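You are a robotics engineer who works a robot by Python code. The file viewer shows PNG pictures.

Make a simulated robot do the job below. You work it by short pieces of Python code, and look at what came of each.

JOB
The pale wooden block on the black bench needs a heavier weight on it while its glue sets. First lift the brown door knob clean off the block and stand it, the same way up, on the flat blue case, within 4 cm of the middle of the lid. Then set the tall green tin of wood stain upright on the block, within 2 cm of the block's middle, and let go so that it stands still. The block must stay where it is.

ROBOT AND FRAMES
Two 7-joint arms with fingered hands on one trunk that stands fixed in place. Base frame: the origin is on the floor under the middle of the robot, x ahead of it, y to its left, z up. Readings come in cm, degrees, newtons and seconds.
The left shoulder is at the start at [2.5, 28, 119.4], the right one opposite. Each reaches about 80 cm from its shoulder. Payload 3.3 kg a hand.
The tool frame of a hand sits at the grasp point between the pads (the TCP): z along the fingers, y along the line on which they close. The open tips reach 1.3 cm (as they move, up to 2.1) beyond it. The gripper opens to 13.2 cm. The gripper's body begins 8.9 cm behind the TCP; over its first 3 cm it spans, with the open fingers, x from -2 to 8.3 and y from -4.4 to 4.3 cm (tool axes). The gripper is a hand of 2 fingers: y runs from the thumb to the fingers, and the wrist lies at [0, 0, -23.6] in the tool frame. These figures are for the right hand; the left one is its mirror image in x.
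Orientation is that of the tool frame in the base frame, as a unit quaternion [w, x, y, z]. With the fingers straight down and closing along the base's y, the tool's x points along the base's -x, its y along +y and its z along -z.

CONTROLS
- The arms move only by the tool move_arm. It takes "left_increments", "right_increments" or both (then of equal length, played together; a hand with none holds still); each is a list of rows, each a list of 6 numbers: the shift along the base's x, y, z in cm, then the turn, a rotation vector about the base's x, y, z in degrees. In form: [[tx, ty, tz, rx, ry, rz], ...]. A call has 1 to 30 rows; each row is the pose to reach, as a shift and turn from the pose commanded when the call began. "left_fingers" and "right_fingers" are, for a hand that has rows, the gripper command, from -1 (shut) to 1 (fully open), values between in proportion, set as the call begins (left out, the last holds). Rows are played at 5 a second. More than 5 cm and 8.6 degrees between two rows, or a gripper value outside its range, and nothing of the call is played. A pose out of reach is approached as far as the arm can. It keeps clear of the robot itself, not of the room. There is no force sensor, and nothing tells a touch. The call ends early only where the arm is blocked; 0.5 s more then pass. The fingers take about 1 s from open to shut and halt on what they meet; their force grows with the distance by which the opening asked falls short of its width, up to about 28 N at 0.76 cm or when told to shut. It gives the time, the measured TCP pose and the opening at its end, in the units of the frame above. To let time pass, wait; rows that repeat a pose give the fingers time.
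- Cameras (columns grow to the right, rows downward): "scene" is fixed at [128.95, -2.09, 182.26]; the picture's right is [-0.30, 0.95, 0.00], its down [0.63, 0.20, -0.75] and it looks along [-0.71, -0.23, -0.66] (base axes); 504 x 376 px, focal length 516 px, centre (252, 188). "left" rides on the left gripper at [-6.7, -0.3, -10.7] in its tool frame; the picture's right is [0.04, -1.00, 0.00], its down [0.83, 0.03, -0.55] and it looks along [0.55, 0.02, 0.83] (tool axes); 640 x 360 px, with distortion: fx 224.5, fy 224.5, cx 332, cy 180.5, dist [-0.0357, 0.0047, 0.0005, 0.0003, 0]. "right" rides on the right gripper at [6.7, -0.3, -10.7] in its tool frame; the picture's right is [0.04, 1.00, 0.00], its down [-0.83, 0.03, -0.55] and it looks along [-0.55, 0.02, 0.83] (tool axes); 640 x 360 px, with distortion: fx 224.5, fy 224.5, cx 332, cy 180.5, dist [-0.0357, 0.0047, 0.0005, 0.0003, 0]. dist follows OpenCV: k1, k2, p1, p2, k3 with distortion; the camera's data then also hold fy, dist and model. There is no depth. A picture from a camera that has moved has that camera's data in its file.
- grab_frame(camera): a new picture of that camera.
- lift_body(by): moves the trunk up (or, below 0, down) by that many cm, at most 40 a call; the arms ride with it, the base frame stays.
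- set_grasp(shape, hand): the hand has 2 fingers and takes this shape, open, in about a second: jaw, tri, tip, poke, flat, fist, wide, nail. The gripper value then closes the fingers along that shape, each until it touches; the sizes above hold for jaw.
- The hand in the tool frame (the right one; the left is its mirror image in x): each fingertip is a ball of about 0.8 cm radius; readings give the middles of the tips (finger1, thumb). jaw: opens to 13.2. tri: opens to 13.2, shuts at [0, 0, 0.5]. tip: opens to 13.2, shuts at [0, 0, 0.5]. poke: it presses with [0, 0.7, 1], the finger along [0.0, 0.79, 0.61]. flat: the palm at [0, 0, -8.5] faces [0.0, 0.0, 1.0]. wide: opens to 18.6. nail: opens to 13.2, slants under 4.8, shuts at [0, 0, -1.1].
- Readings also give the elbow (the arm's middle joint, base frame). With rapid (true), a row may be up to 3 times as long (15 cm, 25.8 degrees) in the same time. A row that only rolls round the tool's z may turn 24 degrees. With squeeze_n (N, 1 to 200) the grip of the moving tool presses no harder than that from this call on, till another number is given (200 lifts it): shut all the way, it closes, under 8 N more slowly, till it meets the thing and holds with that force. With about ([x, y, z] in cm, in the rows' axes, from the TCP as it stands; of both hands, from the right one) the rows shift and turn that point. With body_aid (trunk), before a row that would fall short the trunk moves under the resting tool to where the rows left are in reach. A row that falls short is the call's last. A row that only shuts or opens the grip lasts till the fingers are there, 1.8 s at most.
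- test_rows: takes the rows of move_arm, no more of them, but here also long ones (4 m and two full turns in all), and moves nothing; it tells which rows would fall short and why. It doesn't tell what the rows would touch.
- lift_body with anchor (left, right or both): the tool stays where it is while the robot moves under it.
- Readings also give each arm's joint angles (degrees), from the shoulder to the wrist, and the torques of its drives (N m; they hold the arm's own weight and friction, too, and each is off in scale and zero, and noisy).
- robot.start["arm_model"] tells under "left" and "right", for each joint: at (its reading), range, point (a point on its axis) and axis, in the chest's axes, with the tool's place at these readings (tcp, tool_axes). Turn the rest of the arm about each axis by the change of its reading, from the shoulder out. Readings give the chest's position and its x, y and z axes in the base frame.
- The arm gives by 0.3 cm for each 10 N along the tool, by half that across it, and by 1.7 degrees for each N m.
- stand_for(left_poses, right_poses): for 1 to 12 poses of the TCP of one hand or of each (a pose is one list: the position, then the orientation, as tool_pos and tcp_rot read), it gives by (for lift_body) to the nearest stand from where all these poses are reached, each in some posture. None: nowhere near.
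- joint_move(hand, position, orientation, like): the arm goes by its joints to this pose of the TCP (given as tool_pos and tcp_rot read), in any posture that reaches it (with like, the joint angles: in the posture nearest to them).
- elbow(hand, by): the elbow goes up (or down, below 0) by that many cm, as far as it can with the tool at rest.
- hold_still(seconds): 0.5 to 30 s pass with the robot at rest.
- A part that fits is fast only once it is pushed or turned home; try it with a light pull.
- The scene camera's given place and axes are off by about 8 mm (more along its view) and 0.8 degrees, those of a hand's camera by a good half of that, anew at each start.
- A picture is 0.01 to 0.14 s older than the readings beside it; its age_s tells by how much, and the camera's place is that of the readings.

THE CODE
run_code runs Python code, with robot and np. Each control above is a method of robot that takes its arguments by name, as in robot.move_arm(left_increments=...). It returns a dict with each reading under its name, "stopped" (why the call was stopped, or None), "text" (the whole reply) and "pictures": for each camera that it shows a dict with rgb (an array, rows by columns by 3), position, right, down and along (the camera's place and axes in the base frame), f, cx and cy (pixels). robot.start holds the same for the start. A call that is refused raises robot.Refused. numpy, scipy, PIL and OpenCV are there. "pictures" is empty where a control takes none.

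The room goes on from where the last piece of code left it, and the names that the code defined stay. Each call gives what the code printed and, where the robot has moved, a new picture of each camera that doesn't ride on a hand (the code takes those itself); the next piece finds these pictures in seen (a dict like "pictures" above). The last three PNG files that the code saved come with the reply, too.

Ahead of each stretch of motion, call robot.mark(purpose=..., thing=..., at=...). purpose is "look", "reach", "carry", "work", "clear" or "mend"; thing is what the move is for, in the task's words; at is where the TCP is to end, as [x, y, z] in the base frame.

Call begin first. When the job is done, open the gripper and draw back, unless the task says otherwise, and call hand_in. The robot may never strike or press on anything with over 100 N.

Request:
begin()

```text
The code runs in /workdir/runs/start0.
clock: 0.0
left_tool_pos: [28.36, -1.6, 111.75]
left_tcp_rot: [-0.001, 0.0, 1.0, 0.001]
left_finger_gap: 13.22
left_shape: jaw
left_fingertips: [[0.03, 7.44, 0.55], [0.09, -7.49, 0.53]]
left_joint angles: [138.6, -12.2, -91.6, 82.2, -83.7, 47.0, -83.6]
left_joint torques: [9.42, 5.83, 2.56, -2.89, 0.11, 0.0, 0.03]
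left_elbow: [21.6, 19.27, 139.59]
right_tool_pos: [30.35, -39.86, 111.56]
right_tcp_rot: [0.0, 0.0, 1.0, 0.0]
right_finger_gap: 13.2
right_shape: jaw
right_fingertips: [[-0.02, 7.44, 0.43], [0.05, -7.38, 0.51]]
right_joint angles: [-7.5, 140.3, 24.9, 113.7, -73.2, 48.1, 47.0]
right_joint torques: [8.06, 6.4, 4.29, -4.58, -0.03, -0.04, -0.04]
right_elbow: [8.51, -45.66, 142.09]
trunk travel left (down, up): [-47.5, 28.6]
chest position: [0.84, -0.22, 119.36]
chest axes: [[0.9996, 0.0003, -0.0286], [-0.0002, 1.0, 0.002], [0.0286, -0.002, 0.9996]]
at 0 s; pictures: scene
```

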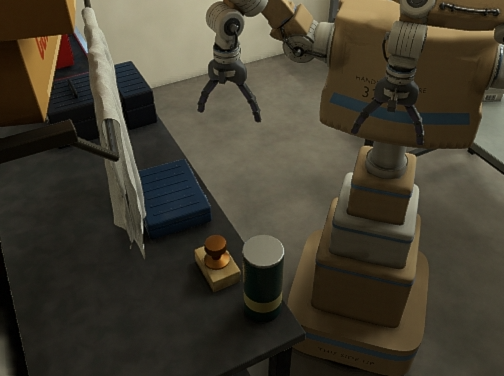

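```python
from PIL import Image
import cv2, json
print(robot.start.keys())
print(robot.start['text'] if 'text' in robot.start else '')
S=robot.start['pictures']['scene']
print({k:v for k,v in S.items() if k!='rgb'})
def save(p,name,scale=1,crop=None,gain=1.0):
    im=p['rgb']
    if crop: im=im[crop[1]:crop[3],crop[0]:crop[2]]
    im=(255*np.clip(im/255.,0,1)**(1/gain)).astype(np.uint8)
    im=cv2.resize(im,None,fx=scale,fy=scale,interpolation=cv2.INTER_CUBIC)
    Image.fromarray(im).save(name)
L=robot.grab_frame(camera='left'); R=robot.grab_frame(camera='right')
L0=L['pictures']['left'];R0=R['pictures']['right']
print({k:v for k,v in L0.items() if k!='rgb'});print({k:v for k,v in R0.items() if k!='rgb'})
save(S,'s.png',3,gain=1.5);save(L0,'l.png',2,gain=1.3);save(R0,'r.png',2,gain=1.3)
print(robot.start['arm_model'])
```

```text
dict_keys(['stopped', 'text', 'clock', 'left_tool_pos', 'left_tcp_rot', 'left_finger_gap', 'left_shape', 'left_fingertips', 'left_joint angles', 'left_joint torques', 'left_elbow', 'right_tool_pos', 'right_tcp_rot', 'right_finger_gap', 'right_shape', 'right_fingertips', 'right_joint angles', 'right_joint torques', 'right_elbow', 'trunk travel left (down, up)', 'chest position', 'chest axes', 'pictures', 'arm_model'])
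clock: 0.0
left_tool_pos: [28.36, -1.6, 111.75]
left_tcp_rot: [-0.001, 0.0, 1.0, 0.001]
left_finger_gap: 13.22
left_shape: jaw
left_fingertips: [[0.03, 7.44, 0.55], [0.09, -7.49, 0.53]]
left_joint angles: [138.6, -12.2, -91.6, 82.2, -83.7, 47.0, -83.6]
left_joint torques: [9.42, 5.83, 2.56, -2.89, 0.11, 0.0, 0.03]
left_elbow: [21.6, 19.27, 139.59]
right_tool_pos: [30.35, -39.86, 111.56]
right_tcp_rot: [0.0, 0.0, 1.0, 0.0]
right_finger_gap: 13.2
right_shape: jaw
right_fingertips: [[-0.02, 7.44, 0.43], [0.05, -7.38, 0.51]]
right_joint angles: [-7.5, 140.3, 24.9, 113.7, -73.2, 48.1, 47.0]
right_joint torques: [8.06, 6.4, 4.29, -4.58, -0.03, -0.04, -0.04]
right_elbow: [8.51, -45.66, 142.09]
trunk travel left (down, up): [-47.5, 28.6]
chest position: [0.84, -0.22, 119.36]
chest axes: [[0.9996, 0.0003, -0.0286], [-0.0002, 1.0, 0.002], [0.0286, -0.002, 0.9996]]
{'position': array([128.95,  -2.09, 182.26]), 'right': array([-0.3025,  0.9531,  0.    ]), 'down': array([ 0.6336,  0.2011, -0.7471]), 'along': array([-0.7121, -0.226 , -0.6648]), 'f': 516.5, 'cx': 252.0, 'cy': 188.0, 'age_s': 0.028}
{'position': array([ 35.05,  -1.83, 122.46]), 'right': array([-0.0401, -0.9992, -0.0023]), 'down': array([-0.8324,  0.0322,  0.5532]), 'along': array([-0.5527,  0.0241, -0.8331]), 'f': 224.5, 'cx': 332.0, 'cy': 180.5, 'fy': 224.5, 'dist': array([-0.0357,  0.0047,  0.0005,  0.0003,  0.    ]), 'model': 'radial', 'age_s': 0.038}
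{'position': array([ 23.81, -40.33, 122.41]), 'right': array([-3.940e-02,  9.992e-01,  2.000e-04]), 'down': array([0.8335, 0.0327, 0.5515]), 'along': array([ 0.551 ,  0.0218, -0.8342]), 'f': 224.5, 'cx': 332.0, 'cy': 180.5, 'fy': 224.5, 'dist': array([-0.0357,  0.0047,  0.0005,  0.0003,  0.    ]), 'model': 'radial', 'age_s': 0.038}
{'left': {'at': [138.6, -12.17, -91.57, 82.16, -83.71, 47.04, -83.57], 'range': [[-66.0, 170.0], [-23.0, 147.0], [-147.0, 147.0], [2.0, 144.0], [-84.0, 84.0], [-115.0, 115.0], [-172.0, 172.0]], 'point': [[1.67, 21.65, 0.05], [1.67, 28.26, 0.03], [7.3, 26.43, 6.46], [20.1, 19.39, 20.95], [21.37, -0.56, 21.65], [26.67, -1.15, 16.98], [26.83, -1.17, 11.49]], 'axis': [[-0.0001, -1.0, 0.002], [-0.7519, 0.0014, 0.6592], [-0.6444, 0.2094, -0.7355], [0.7555, 0.0254, -0.6547], [-0.6545, 0.0741, -0.7524], [0.1119, 0.9937, 0.0005], [-0.0305, 0.003, 0.9995]], 'slides': [False, False, False, False, False, False, False], 'tcp': [27.39, -1.22, -6.64], 'tool_axes': [[-0.9995, -0.0001, -0.0305], [0.0, 1.0, -0.003], [0.0305, -0.003, -0.9995]]}, 'right': {'at': [-7.47, 140.33, 24.87, 113.7, -73.21, 48.12, 47.02], 'range': [[-66.0, 170.0], [-23.0, 147.0], [-147.0, 147.0], [2.0, 144.0], [-84.0, 84.0], [-115.0, 115.0], [-172.0, 172.0]], 'point': [[1.67, -21.18, 0.13], [1.67, -27.78, 0.14], [2.52, -33.35, 6.82], [7.16, -45.41, 22.84], [24.64, -35.75, 21.63], [28.63, -39.36, 17.03], [28.8, -39.38, 11.54]], 'axis': [[-0.0001, -1.0, 0.002], [-0.9919, 0.0003, 0.1273], [0.0979, -0.6368, 0.7647], [-0.3434, 0.6996, 0.6266], [0.4651, -0.4529, 0.7606], [0.682, 0.7312, 0.0184], [0.0305, -0.0034, -0.9995]], 'slides': [False, False, False, False, False, False, False], 'tcp': [29.36, -39.44, -6.59], 'tool_axes': [[-0.9995, 0.0006, -0.0305], [0.0007, 1.0, -0.0033], [0.0305, -0.0034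, -0.9995]]}}
at 0 s; pictures: s.png, l.png, r.png
```

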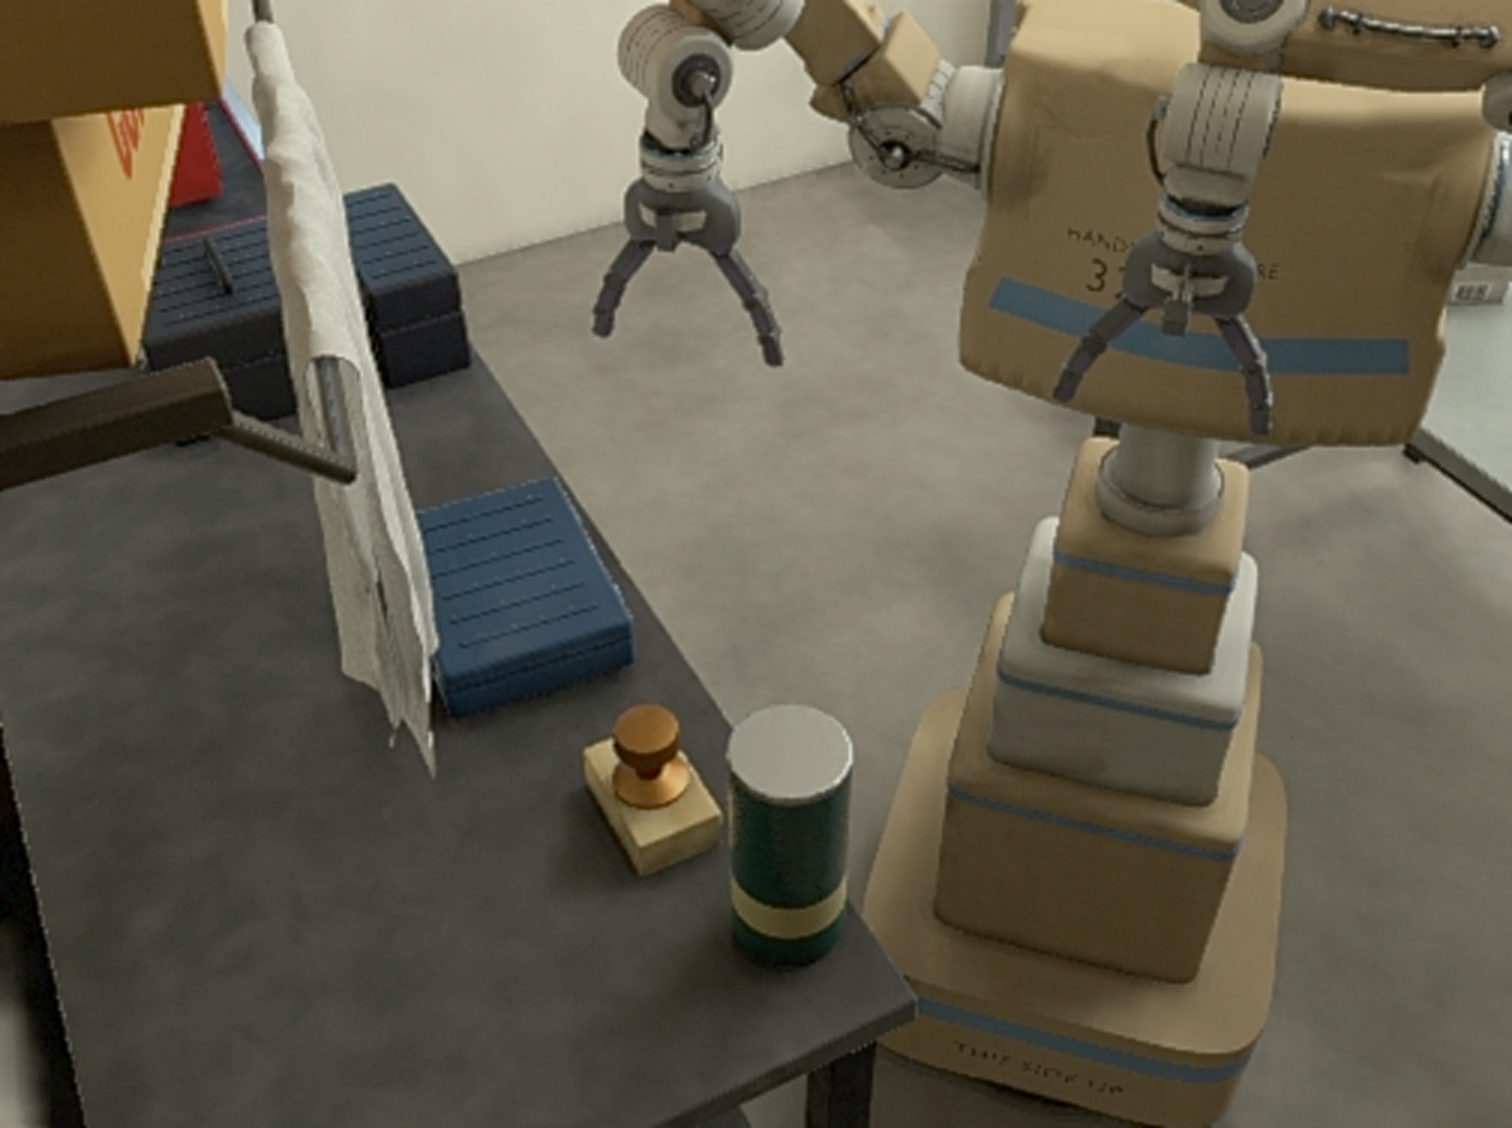

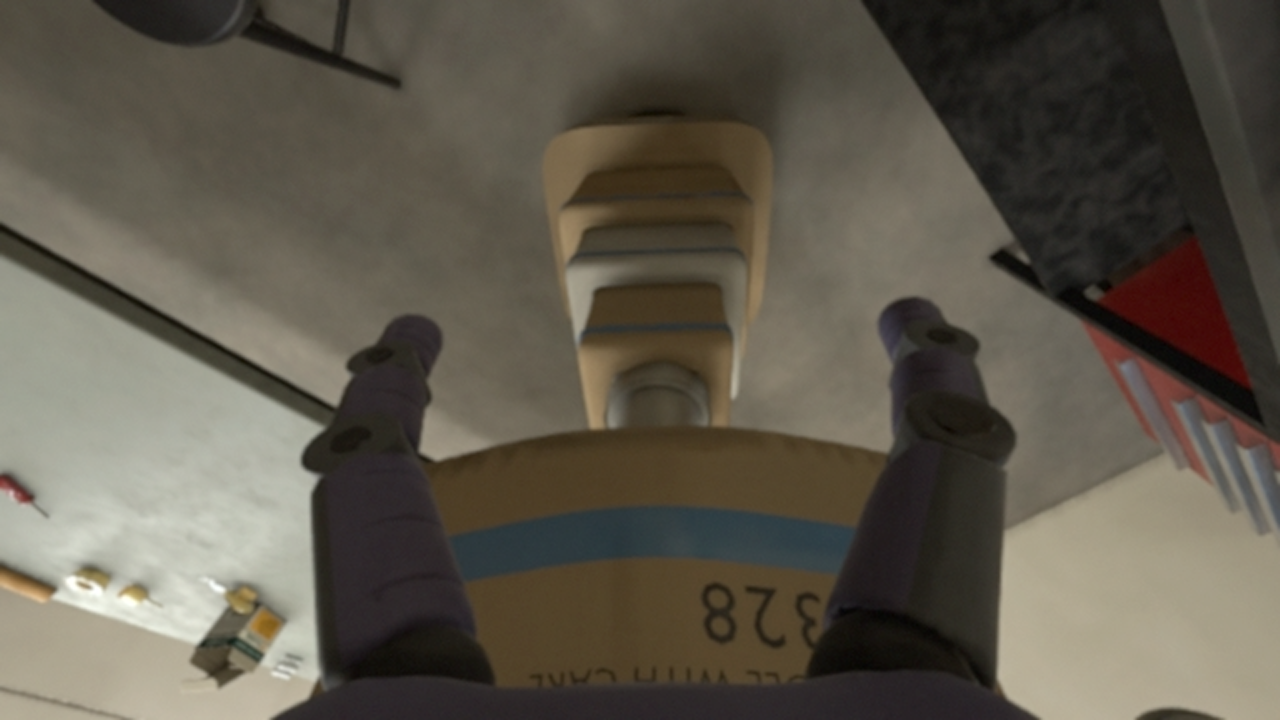

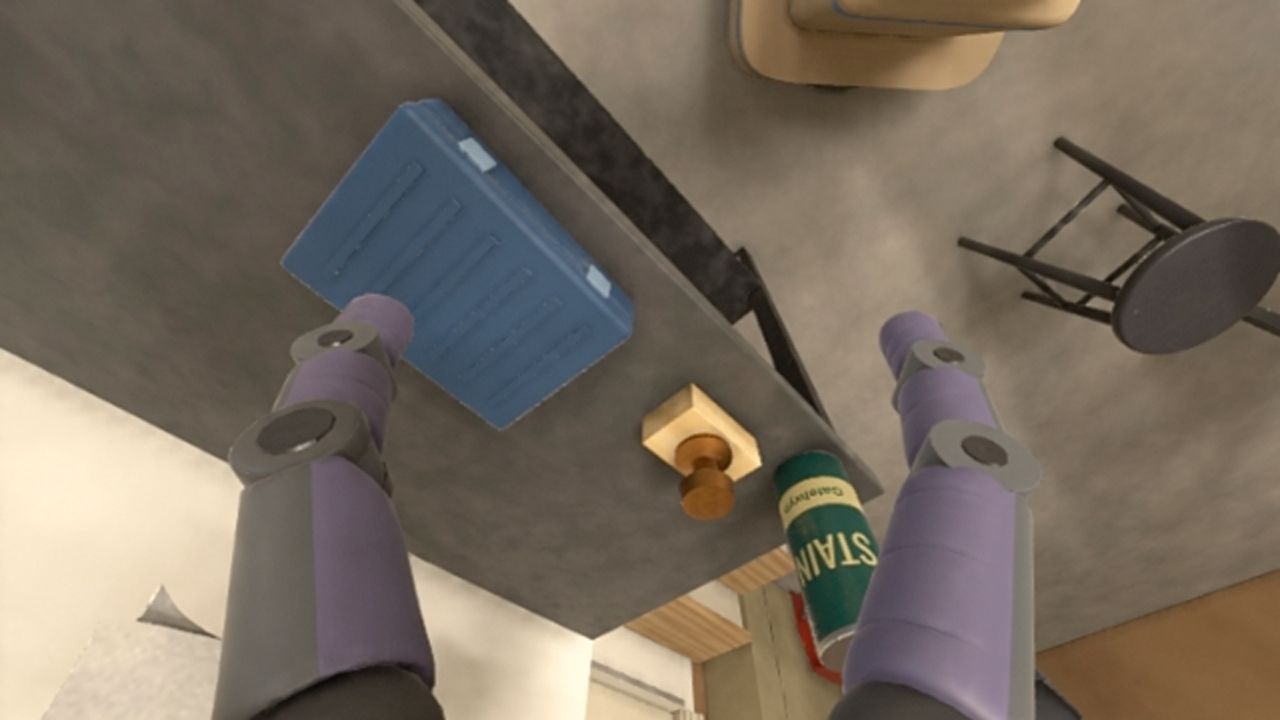

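```python
def savec(p,name,crop,scale,gain=1.0,grid=10):
    x0,y0,x1,y1=crop
    im=p['rgb'][y0:y1,x0:x1]
    im=(255*np.clip(im/255.,0,1)**(1/gain)).astype(np.uint8)
    im=cv2.resize(im,None,fx=scale,fy=scale,interpolation=cv2.INTER_CUBIC).copy()
    if grid:
      for x in range((x0//grid+1)*grid,x1,grid):
        X=int((x-x0+0.5)*scale); cv2.line(im,(X,0),(X,8),(255,255,0),1); cv2.putText(im,str(x),(X-12,20),0,0.4,(255,255,0),1)
      for y in range((y0//grid+1)*grid,y1,grid):
        Y=int((y-y0+0.5)*scale); cv2.line(im,(0,Y),(8,Y),(255,255,0),1); cv2.putText(im,str(y),(10,Y+4),0,0.4,(255,255,0),1)
    Image.fromarray(im).save(name)
savec(S,'s.png',(180,220,310,340),8,1.5)
savec(R0,'r.png',(300,170,460,350),6,1.2)
savec(S,'s2.png',(110,140,230,270),8,1.6)
```

```text
at 0 s; pictures: s.png, r.png, s2.png
```

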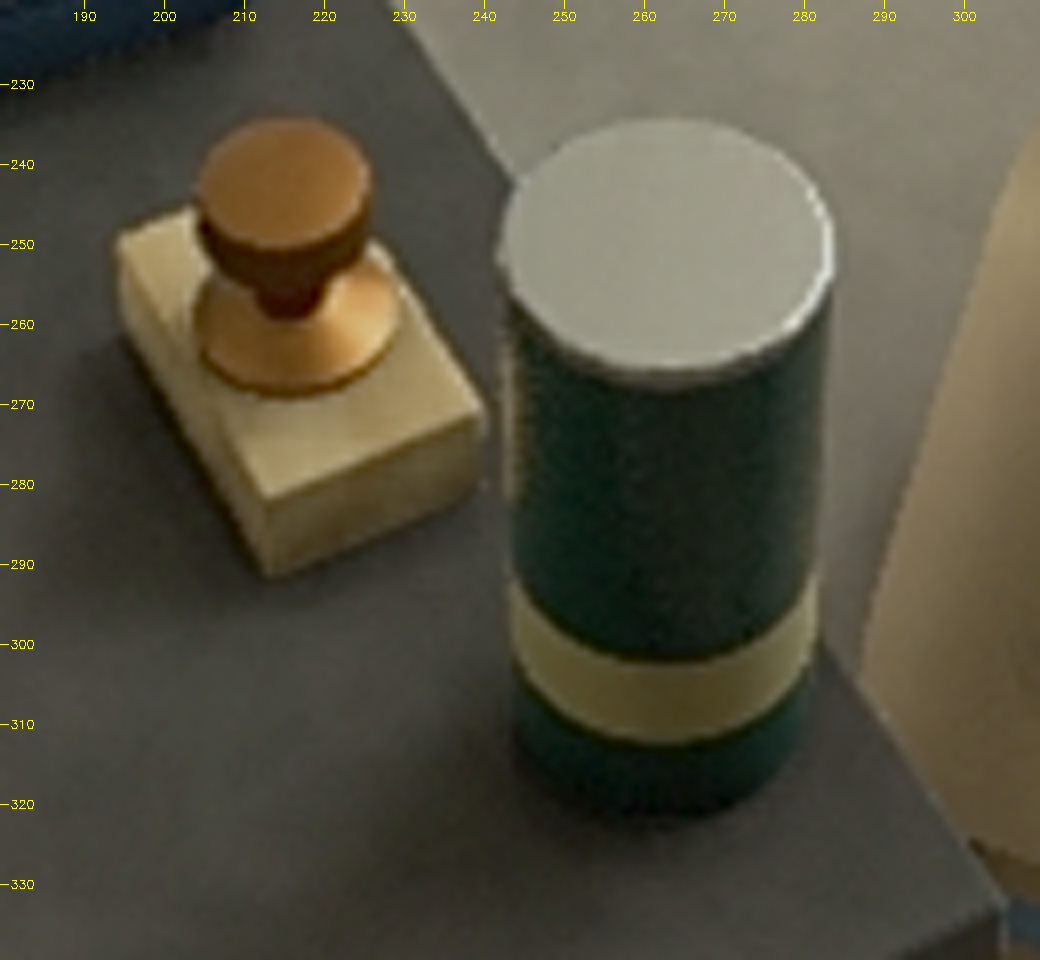

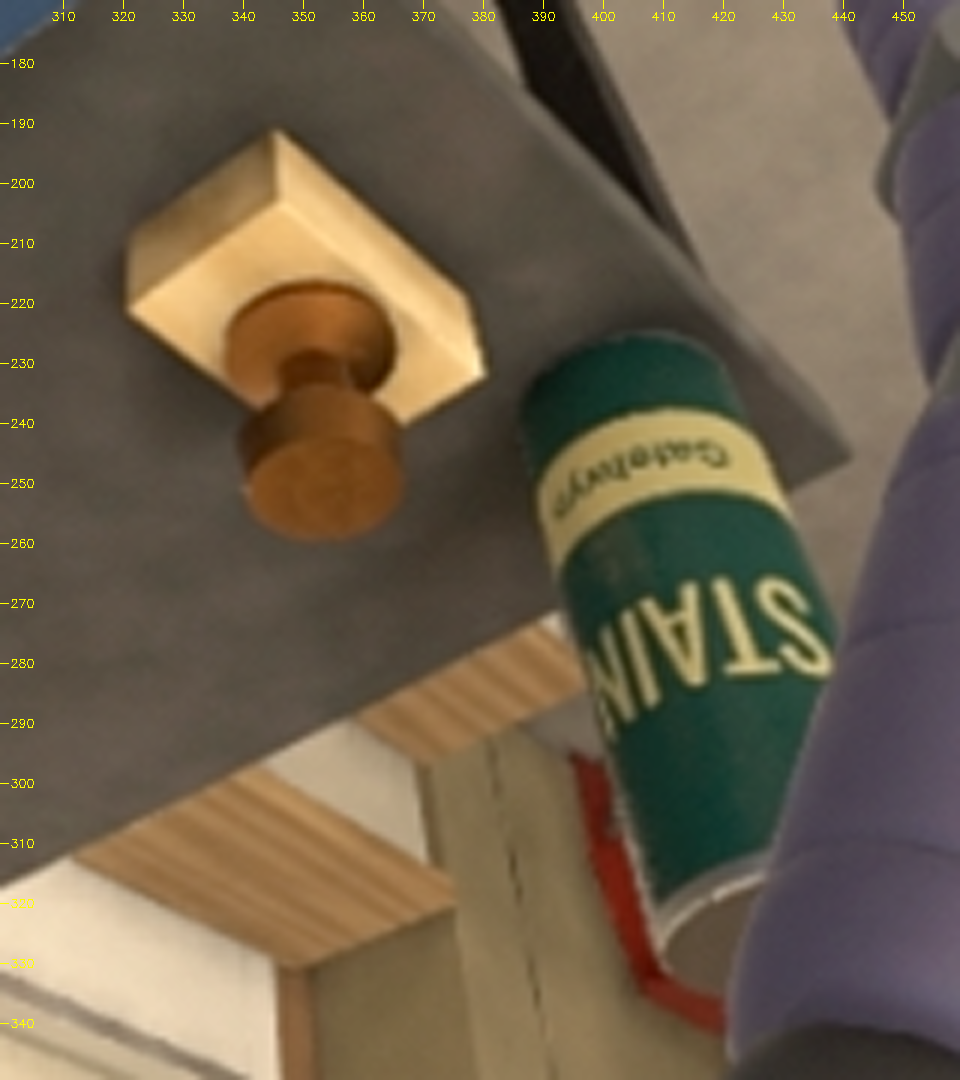

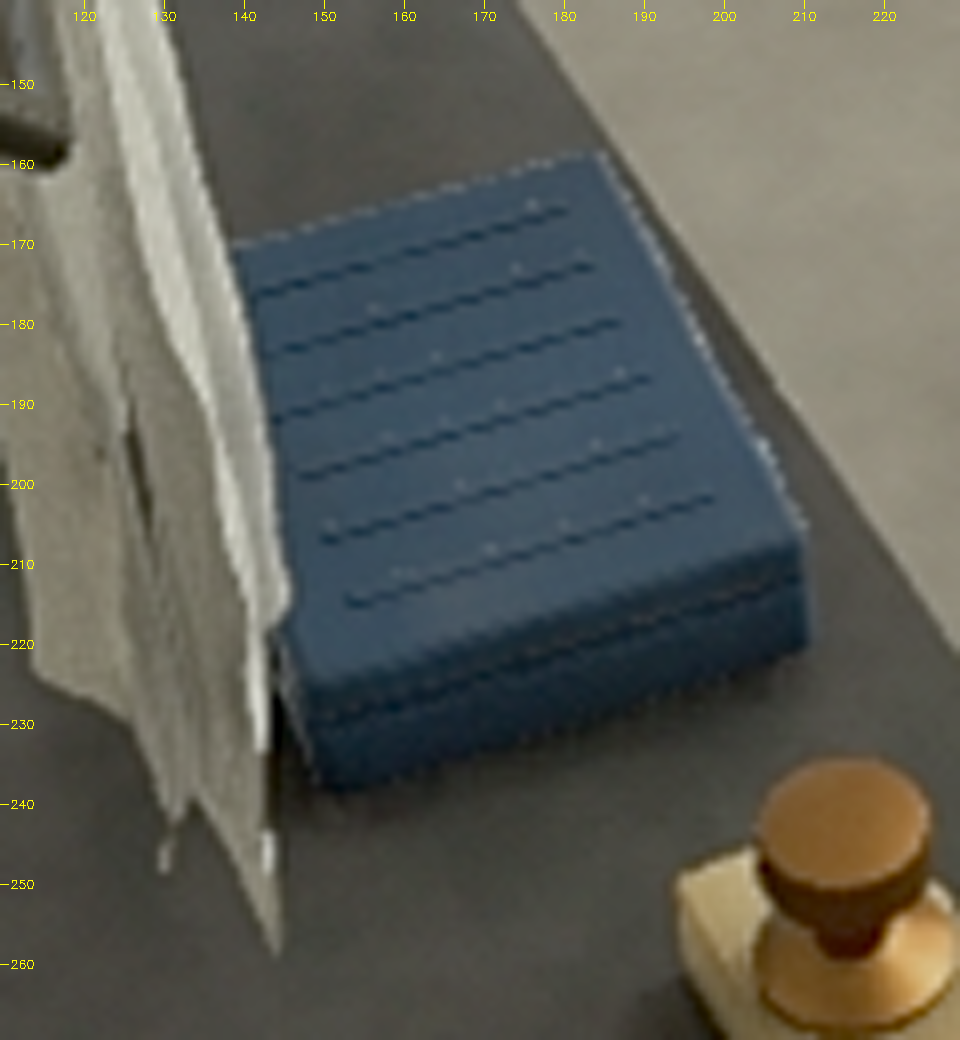

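```python
def ray(p,uv):
    u,v=uv
    if 'dist' in p:
        K=np.array([[p['f'],0,p['cx']],[0,p['fy'],p['cy']],[0,0,1.]])
        x,y=cv2.undistortPoints(np.array([[[u,v]]],float),K,np.array(p['dist']))[0,0]
    else: x,y=(u-p['cx'])/p['f'],(v-p['cy'])/p['f']
    d=x*np.array(p['right'])+y*np.array(p['down'])+np.array(p['along'])
    return np.array(p['position'],float),d/np.linalg.norm(d)
def proj(p,P):
    P=np.atleast_2d(P)-p['position']
    x=P@p['right']/(P@p['along']);y=P@p['down']/(P@p['along'])
    if 'dist' in p:
        k1,k2,p1,p2,k3=p['dist'];r2=x*x+y*y;k=1+k1*r2+k2*r2**2
        x,y=x*k+2*p1*x*y+p2*(r2+2*x*x),y*k+p1*(r2+2*y*y)+2*p2*x*y
    return np.stack([x*p['f']+p['cx'],y*p['f']+p['cy']],-1)
def tri(*obs):
    A=np.zeros((3,3));b=np.zeros(3);rs=[]
    for p,uv in obs:
        o,d=ray(p,uv);M=np.eye(3)-np.outer(d,d);A+=M;b+=M@o;rs.append((o,M))
    X=np.linalg.solve(A,b)
    return X.round(2),[round(float(np.linalg.norm(M@(X-o))),2) for o,M in rs]
def onz(p,uv,z):
    o,d=ray(p,uv);return (o+d*(z-o[2])/d[2]).round(2)
pts={'knobtop':((215.2,242.3),(353.6,251)),
'blk_top_a':((240,270.8),(380.5,231.7)),
'blk_top_b':((194,249.5),(320.5,221)),
'blk_bot_a':((239.5,280),(377.5,219.5)),
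'blk_bot_b':((195,258.5),(321,209)),
'bench corner':((304.5,332),(441,245.5)),
'case1':((184,158.5),(201.5,53)),
'case2':((208.5,206.5),(314,166.5)),
'case3':((148.5,225),(250,213.5)),
}
for k,(a,b) in pts.items(): print(k,tri((S,a),(R0,b)))
savec(R0,'r.png',(130,35,330,230),5,1.2)
```

```text
knobtop (array([ 56.35, -34.52,  95.65]), [0.65, 0.65])
blk_top_a (array([ 57.75, -28.26,  89.42]), [0.66, 0.66])
blk_top_b (array([ 54.91, -40.75,  89.64]), [0.65, 0.65])
blk_bot_a (array([ 57.65, -28.39,  85.9 ]), [0.58, 0.58])
blk_bot_b (array([ 54.78, -40.81,  86.19]), [0.64, 0.64])
bench corner (array([ 66.46, -10.82,  85.29]), [0.71, 0.71])
case1 (array([ 26.11, -55.25,  92.16]), [0.52, 0.52])
case2 (array([ 41.63, -41.98,  91.28]), [0.53, 0.53])
case3 (array([ 52.  , -53.75,  91.29]), [0.59, 0.59])
at 0 s; pictures: r.png
```

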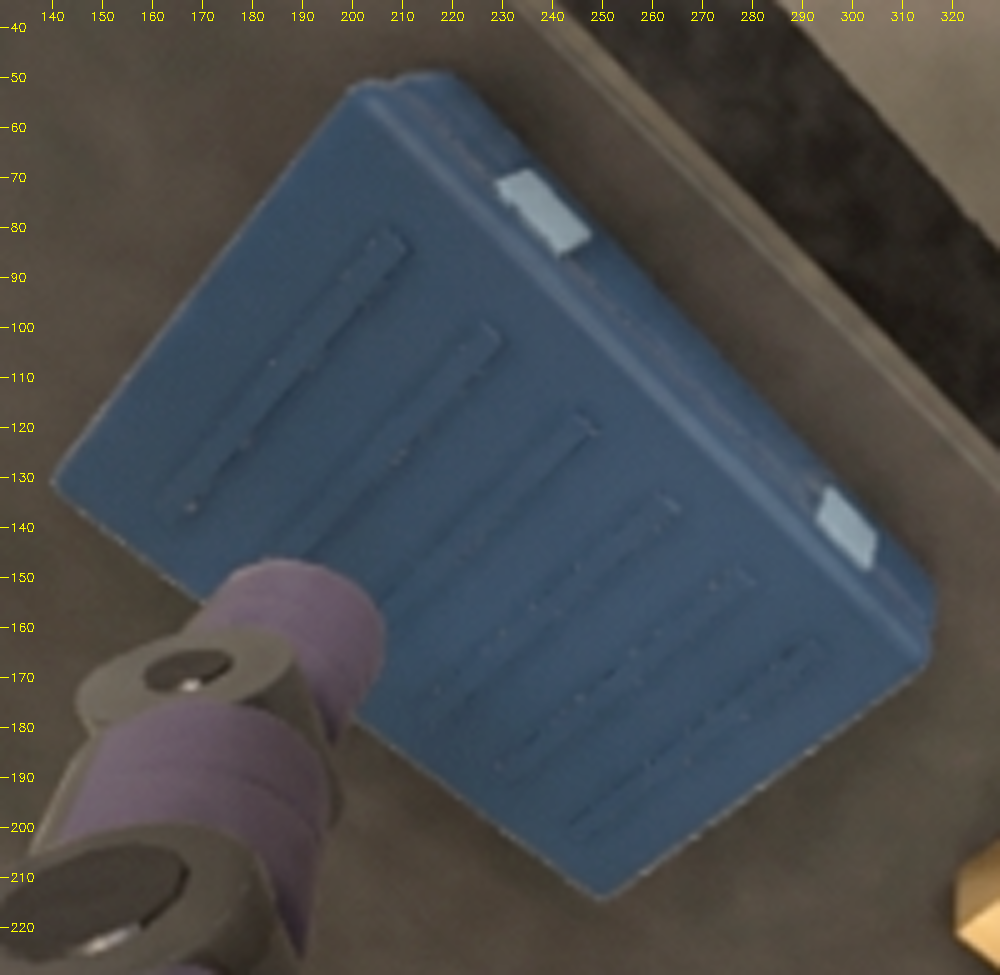

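```python
from scipy.spatial.transform import Rotation as Rot
def qR(q): return Rot.from_quat([q[1],q[2],q[3],q[0]])
def tips(st,h):
    return np.array(st[h+'_tool_pos'])+qR(st[h+'_tcp_rot']).apply(np.array(st[h+'_fingertips']))
st=robot.start
def savem(p,name,crop,scale,pts=(),gain=1.0,grid=10,lines=()):
    savec(p,name,crop,scale,gain,grid)
    im=np.array(Image.open(name))
    f=lambda q:(int(round((q[0]-crop[0]+0.5)*scale)),int(round((q[1]-crop[1]+0.5)*scale)))
    for q in pts: cv2.drawMarker(im,f(q),(255,0,0),cv2.MARKER_CROSS,10,1)
    for ln in lines:
        cv2.polylines(im,[np.array([f(q) for q in ln])],False,(0,255,255),1,cv2.LINE_AA)
    Image.fromarray(im).save(name)
a=proj(S,tips(st,'right'));b=proj(S,tips(st,'left'));c=proj(R0,tips(st,'right'));print(a,b,c)
savem(S,'s.png',(185,60,275,135),10,a,1.6)
savem(S,'s2.png',(340,85,440,155),10,b,1.6)
savem(R0,'r.png',(130,130,530,230),3,c,1.3,20)
```

```text
[[255.79221841 123.95320713]
 [198.68667064 113.70028337]] [[419.60907768 147.94348741]
 [353.93948468 136.08181387]] [[460.58875165 172.21951642]
 [208.78666162 161.9260678 ]]
at 0 s; pictures: s.png, s2.png, r.png
```

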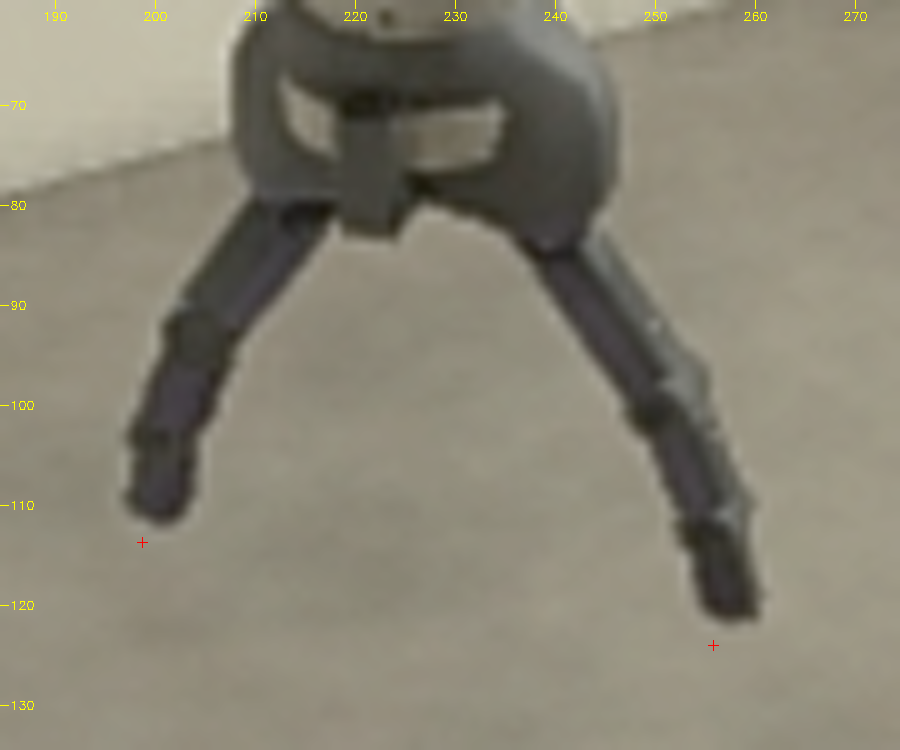

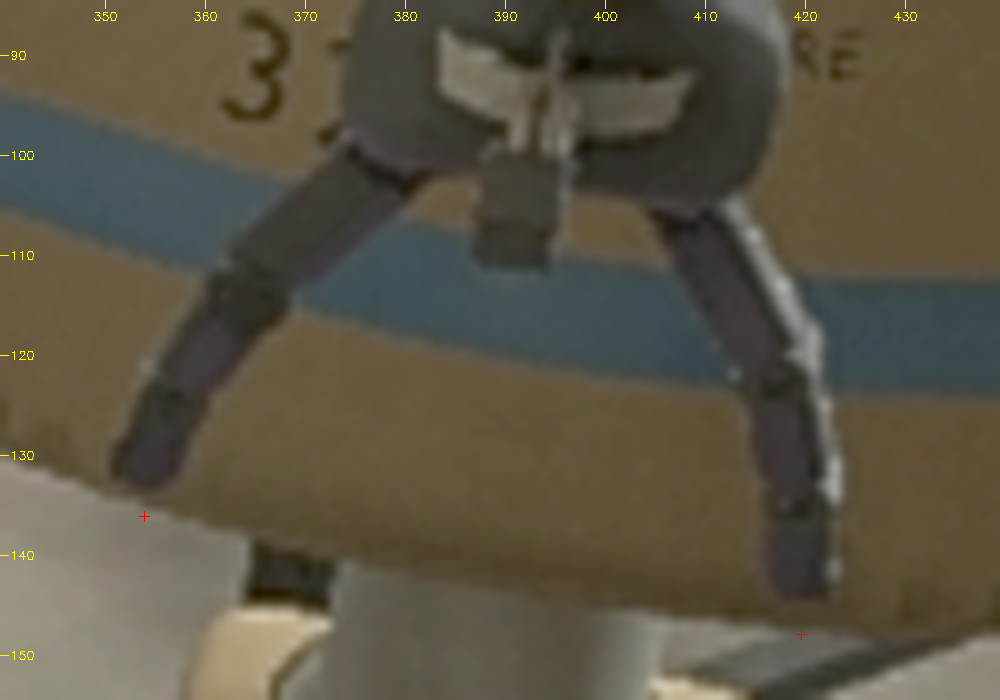

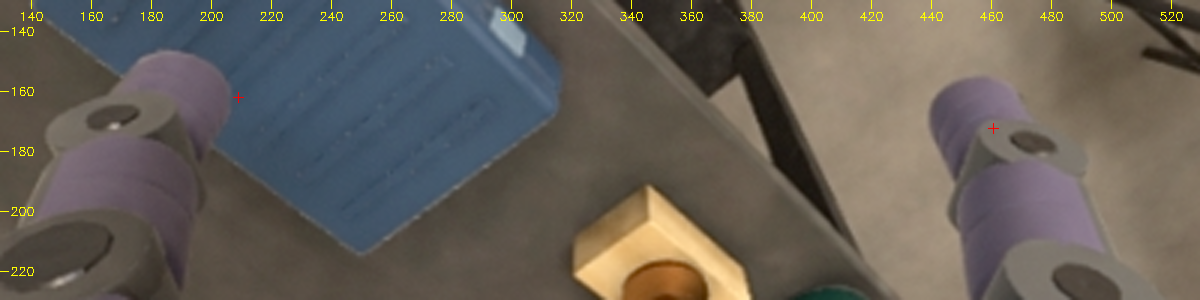

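```python
from scipy.optimize import least_squares
def corr(p,x):
    # x: 3 translation (cam axes, cm), 3 rotation (cam axes, deg)
    M=np.stack([p['right'],p['down'],p['along']],1).astype(float)
    U,_,Vt=np.linalg.svd(M);M=U@Vt
    q=dict(p);q['position']=np.array(p['position'])+M@x[:3]
    M2=M@Rot.from_rotvec(np.radians(x[3:6])).as_matrix()
    q['right'],q['down'],q['along']=M2.T
    return q
def box(c,yaw,L,W,z,i,j):
    a=np.radians(yaw);u=np.array([np.cos(a),np.sin(a)]);v=np.array([-u[1],u[0]])
    return np.r_[np.array(c)+i*L/2*u+j*W/2*v,z]
names=['zb','bx','by','byaw','bL','bW','bH','cx','cy','cyaw','cL','cW','cH','kx','ky','kz','tx','ty']
x0=np.r_[np.zeros(12),[85.5,56.3,-34.5,40,10,7,3.5,39,-54.5,41,20,15.5,5.5,56.3,-34.5,95.5,66.4,-10.8]]
def res(x):
    s=corr(S,x[:6]);r=corr(R0,x[6:12]);m=dict(zip(names,x[12:]));o=[]
    o+=list(x[:3]/[.6,.6,1.0])+list(x[3:6]/.6)+list(x[6:9]/[.35,.35,.6])+list(x[9:12]/.35)
    def ob(p,P,uv,sg): o.extend((proj(p,P)[0]-uv)/sg)
    tr,tl=tips(st,'right'),tips(st,'left')
    ob(s,tr[0],(257.4,118.5),.7);ob(s,tr[1],(200.6,108.6),.7);ob(s,tl[0],(419.3,141.2),.7);ob(s,tl[1],(354.3,130.2),.7)
    ob(r,tr[0],(455.5,170),3);ob(r,tr[1],(189.5,163),3)
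    B=lambda i,j,t:box((m['bx'],m['by']),m['byaw'],m['bL'],m['bW'],m['zb']+t*m['bH'],i,j)
    ob(s,B(1,1,1),(240,270.8),.6);ob(s,B(-1,-1,1),(194,249.5),.6);ob(s,B(1,-1,1),(213,281.5),.6)
    ob(s,B(1,1,0),(239.7,280),.8);ob(s,B(-1,-1,0),(195,258.5),1);ob(s,B(1,-1,0),(213.3,291.7),.6)
    ob(r,B(1,1,1),(380.5,231.7),.6);ob(r,B(-1,-1,1),(320.3,221),.6);ob(r,B(-1,1,1),(346.5,202.5),.7)
    ob(r,B(1,1,0),(377.5,219.5),.8);ob(r,B(-1,-1,0),(321,209),.8);ob(r,B(-1,1,0),(345.5,190.8),.6)
    C=lambda i,j,t:box((m['cx'],m['cy']),m['cyaw'],m['cL'],m['cW'],m['zb']+t*m['cH'],i,j)
    ob(s,C(-1,1,1),(184.5,158.2),1);ob(s,C(1,1,1),(209.5,206.5),1.2);ob(s,C(1,-1,1),(148.5,225.5),1.2);ob(s,C(1,-1,0),(151,239),1.2);ob(s,C(1,1,0),(211,220),1.2)
    ob(r,C(-1,1,1),(201,52),1.5);ob(r,C(1,1,1),(315.5,166.5),1.2);ob(r,C(1,-1,1),(250,215),1);ob(r,C(-1,-1,1),(139.5,131),1);ob(r,C(-1,1,0),(219,48.5),1.5)
    K=[m['kx'],m['ky'],m['kz']];ob(s,K,(215.2,242.3),.5);ob(r,K,(353.6,251),.6)
    T=[m['tx'],m['ty'],m['zb']];ob(s,T,(305,332.3),.8);ob(r,T,(441.3,245.5),.8)
    return np.array(o)
sol=least_squares(res,x0);print(sol.cost,sol.x[:12].round(2))
sd=np.sqrt(np.diag(np.linalg.inv(sol.jac.T@sol.jac)))
for n,v,e in zip(names,sol.x[12:],sd[12:]):print(n,round(v,2),round(e,2))
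print(sol.fun.round(1))
xs,xr=sol.x[:6],sol.x[6:12];M=dict(zip(names,sol.x[12:]))
Sc,Rc=corr(S,xs),corr(R0,xr)
```

```text
9.987291020365515 [-0.05  0.15 -1.43 -0.61 -0.18  0.25  0.55 -0.04  0.62 -0.1   0.52  0.38]
zb 84.75 0.25
bx 57.5 0.18
by -34.12 0.14
byaw 45.15 0.49
bL 10.96 0.12
bW 6.96 0.1
bH 3.74 0.12
cx 39.86 0.19
cy -54.65 0.18
cyaw 41.19 0.41
cL 21.49 0.21
cW 16.36 0.2
cH 5.34 0.2
kx 57.56 0.2
ky -34.12 0.15
kz 94.7 0.21
tx 67.79 0.27
ty -10.03 0.22
[-0.1  0.2 -1.4 -1.  -0.3  0.4  1.6 -0.1  1.  -0.3  1.5  1.1 -0.1 -0.
  0.2 -0.   0.4  0.4  0.3 -0.2 -0.3  0.4  0.2 -0.3  0.  -0.6 -0.3 -0.3
 -0.7  0.4  0.8  0.6  0.1  0.8  0.4  0.  -0.2 -0.   0.4 -0.3  0.  -0.1
 -0.3 -0.1  0.1 -0.4 -0.3  0.1 -0.5  0.1  0.3 -0.2 -0.4 -0.5 -0.   0.3
  0.1  0.6  0.3 -0.4 -0.2  0.2  0.3 -0.6 -0.1  0.2  0.   0.2 -0.5 -0.1
  0.4 -0.1 -0.  -0.8  0.2  1.3]
at 0 s; pictures: none, as the robot has not moved
```

```python
def circ(c,r,z,n=72):
    a=np.linspace(0,2*np.pi,n+1);return np.stack([c[0]+r*np.cos(a),c[1]+r*np.sin(a),np.full(n+1,z)],1)
def fitcirc(obs,x0,fixz=None):
    def rs(x):
        z=fixz if fixz is not None else x[3];o=[]
        for p,pp in obs:
            for uv in pp:
                o_,d=ray(p,uv);P=o_+d*(z-o_[2])/d[2];o.append(np.hypot(*(P[:2]-x[:2]))-x[2])
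        return o
    s=least_squares(rs,x0);return s.x.round(2),np.round(s.fun,2)
def z8(x,y): return (180+x/8-.5,220+y/8-.5)
def z6(x,y): return (300+x/6-.5,170+y/6-.5)
print('tin top',fitcirc([(Sc,[z8(*q) for q in [(499,250),(668,118),(835,250),(668,371),(540,330),(790,330),(545,165),(790,162)]]),(Rc,[z6(*q) for q in [(660,945),(690,903),(760,870)]])],[66,-20,4,101]))
print('tin bot',fitcirc([(Sc,[z8(*q) for q in [(513,725),(660,822),(808,730),(560,790),(760,793)]]),(Rc,[z6(*q) for q in [(522,410),(560,358),(640,331),(700,345),(728,375)]])],[66,-20,4,85]))
print('knob top',fitcirc([(Sc,[z8(*q) for q in [(198,190),(287,117),(371,180),(285,247),(225,228),(345,226)]]),(Rc,[z6(*q) for q in [(244,490),(325,541),(404,487),(325,438),(270,527),(382,523)]])],[57,-34,2,95]))
print('knob base',fitcirc([(Sc,[z8(*q) for q in [(194,330),(297,394),(400,312),(230,377),(365,370)]]),(Rc,[z6(*q) for q in [(225,350),(312,280),(397,345),(255,300),(370,298)]])],[57,-34,2,89]))
```

```text
tin top (array([ 64.54, -20.68,   4.15, 104.4 ]), array([ 0.09,  0.06,  0.03, -0.04,  0.1 , -0.05, -0.1 , -0.01, -0.07,
       -0.04,  0.04]))
tin bot (array([ 64.43, -20.65,   4.24,  85.04]), array([ 0.13, -0.03, -0.04,  0.07, -0.04, -0.17, -0.05,  0.09,  0.01,
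        0.02]))
knob top (array([ 57.57, -34.12,   2.45,  94.77]), array([-0.  ,  0.01,  0.04,  0.04, -0.08,  0.05,  0.09,  0.01, -0.06,
       -0.06, -0.03, -0.01]))
knob base (array([ 57.45, -34.1 ,   2.99,  88.77]), array([ 0.05,  0.01,  0.07, -0.02, -0.  , -0.03,  0.08, -0.03, -0.04,
       -0.08]))
at 0 s; pictures: none, as the robot has not moved
```

```python
for a in [(144,259),(130,248),(104,222)]:
    print(a,tri((Sc,a),(Rc,(81,293))))
savec(R0,'r2.png',(0,260,160,360),6,1.0)
kc=(57.52,-34.11)
prof=[(2.45,94.75),(2.45,92.75),(1.1,92.0),(1.1,90.0),(3.0,88.8),(3.0,88.5)]
savem(Sc,'s.png',(185,225,245,295),14,gain=1.5,lines=[proj(Sc,circ(kc,r,z)) for r,z in prof])
savem(Rc,'r.png',(315,185,390,265),12,gain=1.3,lines=[proj(Rc,circ(kc,r,z)) for r,z in prof])
```

```text
(144, 259) (array([ 57.16, -59.96,  98.09]), [14.39, 14.39])
(130, 248) (array([ 57.13, -62.5 ,  98.52]), [12.42, 12.42])
(104, 222) (array([ 56.56, -66.99, 100.16]), [8.18, 8.18])
at 0 s; pictures: r2.png, s.png, r.png
```

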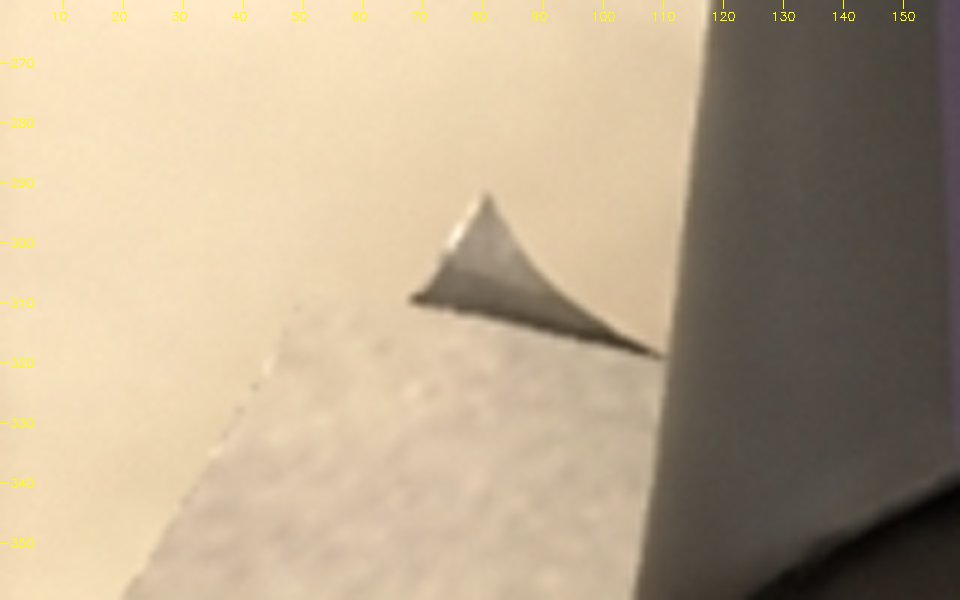

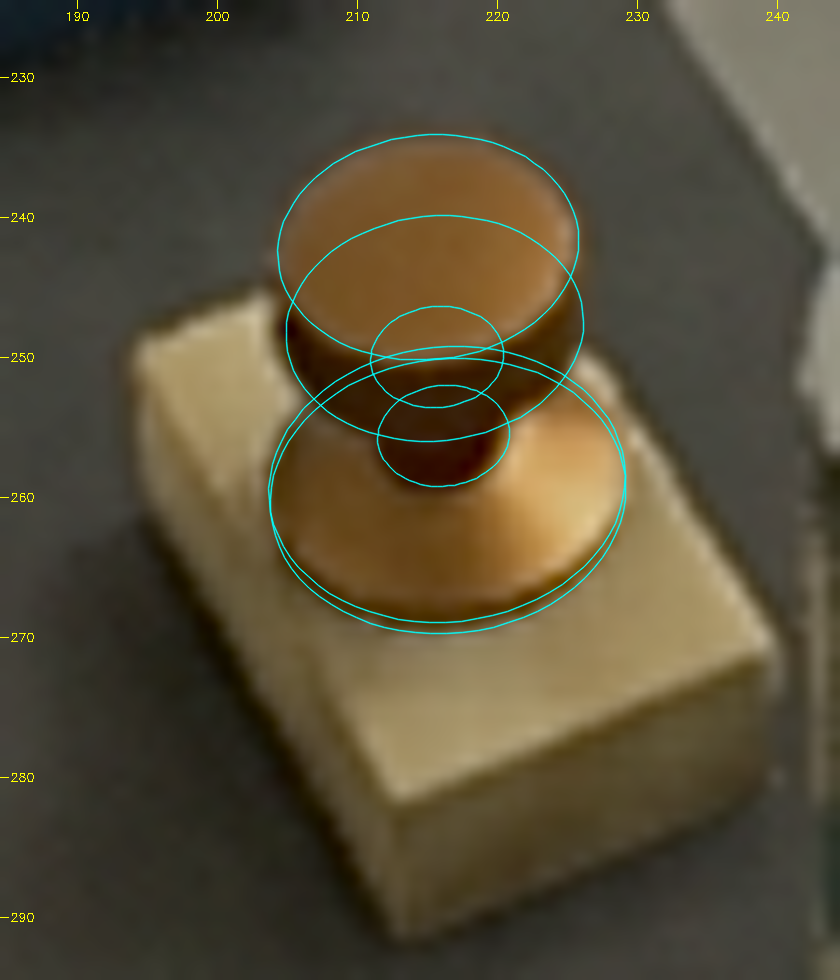

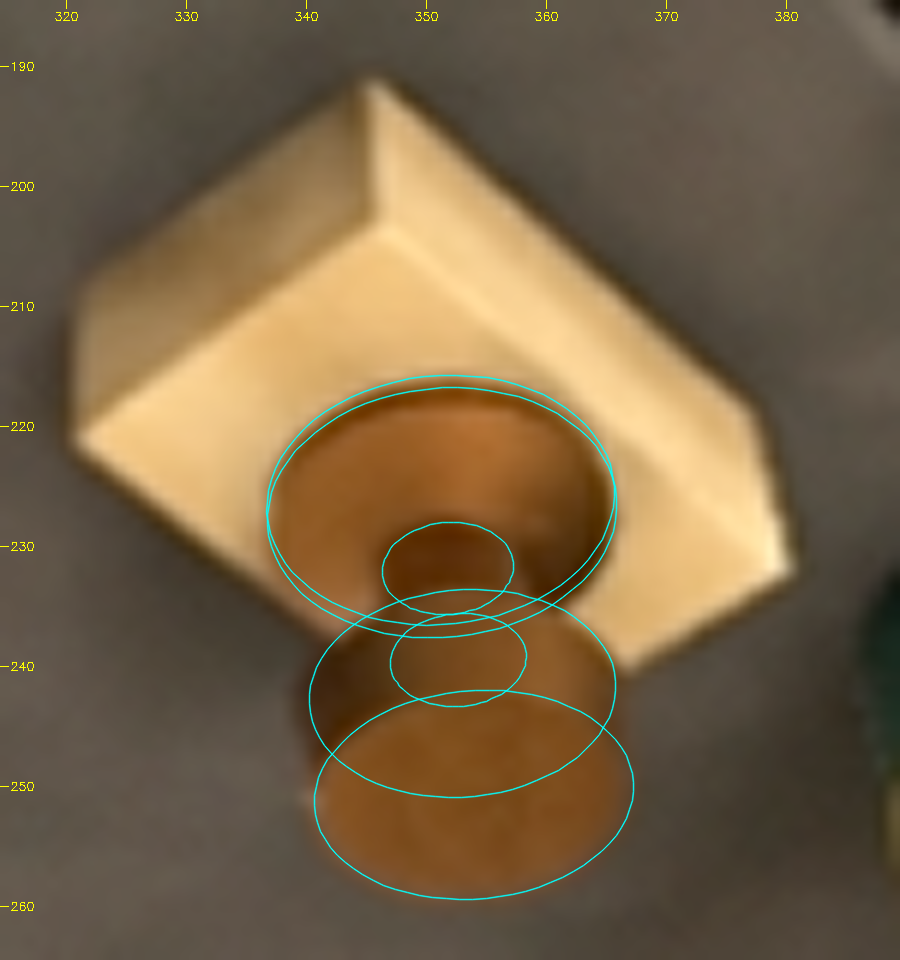

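```python
from scipy.spatial.transform import Slerp
from scipy.interpolate import PchipInterpolator
def ori(yaw,p):
    a,b=np.radians([yaw,p]);z=np.array([np.cos(b)*np.cos(a),np.cos(b)*np.sin(a),-np.sin(b)]);y=np.array([-np.sin(a),np.cos(a),0])
    return Rot.from_matrix(np.stack([np.cross(y,z),y,z],1))
def zax(yaw,p): return ori(yaw,p).apply([0,0,1])
cmd=np.r_[st['right_tool_pos'],0,90.]   # x,y,z,yaw,pitch
def torows(P,c=None):
    c=cmd if c is None else c
    return [list(map(float,np.r_[np.array(p[:3])-c[:3],np.degrees((ori(*p[3:])*ori(*c[3:]).inv()).as_rotvec())])) for p in P]
knob=np.array([57.53,-34.11,93.65]);case=np.array([39.86,-54.65,95.3]);tin=np.array([64.5,-20.67,100.]);blk=np.array([57.5,-34.12,103.75])
route=[np.r_[knob-8*zax(-12,45),-12,45],np.r_[knob,-12,45],np.r_[knob+[0,0,6],-12,45],np.r_[case+[0,0,4],-35,45],np.r_[case,-35,45],np.r_[case-9*zax(-35,45),-35,45],
 np.r_[40,-32,104,-10,33],np.r_[tin-11*zax(5,25),5,25],np.r_[tin,5,25],np.r_[tin+[0,0,6],5,25],np.r_[blk+[0,0,2],-6,25],np.r_[blk,-6,25],np.r_[blk-13*zax(-6,25),-6,25]]
t=robot.test_rows(right_increments=torows(route));print(t['text'])
```

```text
right hand would fall short: row 6, 7, 8, 9, 10, 13 (row 6: joint 4 at its end (1 is at the shoulder); short by 0.6 cm and 0.0 degrees; the last pose is in reach with the trunk moved by 5.0 cm; with body_aid the robot looks for a place from which the rows are in reach)
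right fingertips at the last pose, as now bent (base frame): [[46.9, -25.5, 109.2], [45.3, -40.2, 109.2]]
at 0 s; pictures: scene
```

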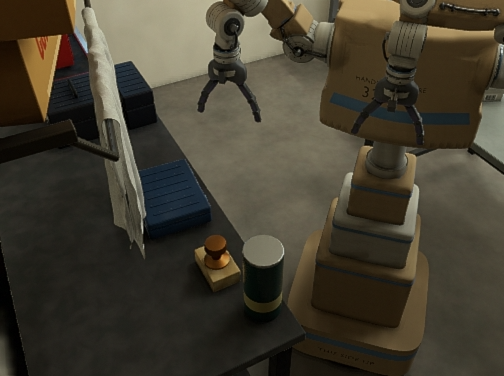

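```python
am=st['arm_model']['right'];at=np.array(am['at']);rng=np.array(am['range']);Pj=np.array(am['point']);Aj=np.array(am['axis']);Aj/=np.linalg.norm(Aj,axis=1)[:,None]
Cp=np.array(st['chest position']);Ca=np.array(st['chest axes']).T
def fk(q,dz=0):
    Rm=np.eye(3);t=np.zeros(3);pts=[]
    for i in range(7):
        pts.append(Rm@Pj[i]+t)
        Ri=Rot.from_rotvec(Aj[i]*np.radians(q[i]-at[i])).as_matrix()
        t=t+Rm@(Pj[i]-Ri@Pj[i]);Rm=Rm@Ri
    p=Rm@np.array(am['tcp'])+t;T=Rm@np.array(am['tool_axes']).T
    return Ca@p+Cp+[0,0,dz],Ca@T,np.array(pts)@Ca.T+Cp+[0,0,dz]
print(fk(at))
for q4 in [2,30,60,90,113,130,144]:
    q=at.copy();q[3]=q4;pp=fk(q)[2];print(q4,np.linalg.norm(pp[5]-pp[1]).round(1))
def ik(P,q0,dz=0,w=0.003):
    Rt=ori(*P[3:])
    def f(q):
        p,T,_=fk(q,dz);return np.r_[p-P[:3],20*(Rot.from_matrix(T)*Rt.inv()).as_rotvec(),w*(q-q0)]
    s=least_squares(f,np.clip(q0,rng[:,0]+.1,rng[:,1]-.1),bounds=(rng[:,0],rng[:,1]));return s.x,np.linalg.norm(s.fun[:6])
q=at.copy();prev=cmd
for P in route:
    for s in np.linspace(0,1,5)[1:]:
        q,e=ik(prev+(P-prev)*s,q)
    prev=P;print(P.round(1),q.round(0),round(e,2),fk(q)[2][3].round(0))
```

```text
(array([ 30.00767 , -39.638012, 111.85406 ]), array([[-9.99972620e-01,  4.05340000e-04,  1.90278000e-03],
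       [ 3.61150000e-04,  1.00000681e+00, -1.39185000e-03],
       [-1.90090000e-03, -1.31870000e-03, -9.99979300e-01]]), array([[  2.517286, -21.399759, 119.399826],
       [  2.518892, -27.999779, 119.396622],
       [  3.560714, -33.582884, 126.0385  ],
       [  8.659442, -45.673532, 141.895268],
       [ 26.095912, -36.005868, 140.205144],
       [ 29.953478, -39.605471, 135.48565 ],
       [ 29.9664  , -39.61444 , 129.992944]]))
2 51.5
30 51.2
60 47.6
90 40.9
113 34.1
130 28.3
144 23.2
[ 52.  -32.9  99.3 -12.   45. ] [-49. 147.  37. 117. -48. -28.  87.] 0.0 [ 23. -42. 134.]
[ 57.5 -34.1  93.6 -12.   45. ] [-64. 147.  40. 100. -40. -29.  73.] 0.0 [ 27. -42. 128.]
[ 57.5 -34.1  99.6 -12.   45. ] [-55. 146.  42. 102. -46. -22.  74.] 0.0 [ 25. -43. 132.]
[ 39.9 -54.6  99.3 -35.   45. ] [-25. 102.  27. 127. -73. -36.  75.] 0.0 [  8. -56. 125.]
[ 39.9 -54.6  95.3 -35.   45. ] [-33. 101.  25. 125. -63. -42.  71.] 0.0 [  8. -56. 123.]
[ 34.6 -51.  101.7 -35.   45. ] [ -7. 136. -11. 144. -44. -33.  94.] 0.12 [  8. -49. 139.]
[ 40 -32 104 -10  33] [-34. 147.  37. 144. -60. -34. 108.] 4.22 [ 19. -42. 139.]
[ 54.6 -21.5 104.6   5.   25. ] [-66. 143.  63. 123. -50. -55.  69.] 0.0 [ 26. -44. 128.]
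[ 64.5 -20.7 100.    5.   25. ] [-66. 147.  45. 100. -12. -36.  45.] 3.28 [ 27. -42. 127.]
[ 64.5 -20.7 106.    5.   25. ] [-66. 147.  57.  99. -27. -37.  48.] 1.23 [ 27. -42. 128.]
[ 57.5 -34.1 105.8  -6.   25. ] [-60. 129.  54. 116. -39. -48.  55.] 0.0 [ 21. -49. 128.]
[ 57.5 -34.1 103.8  -6.   25. ] [-63. 129.  52. 116. -33. -51.  52.] 0.0 [ 21. -49. 127.]
[ 45.8 -32.9 109.2  -6.   25. ] [-26. 147.  24. 144. -44. -50.  94.] 0.76 [ 16. -43. 140.]
at 0 s; pictures: none, as the robot has not moved
```

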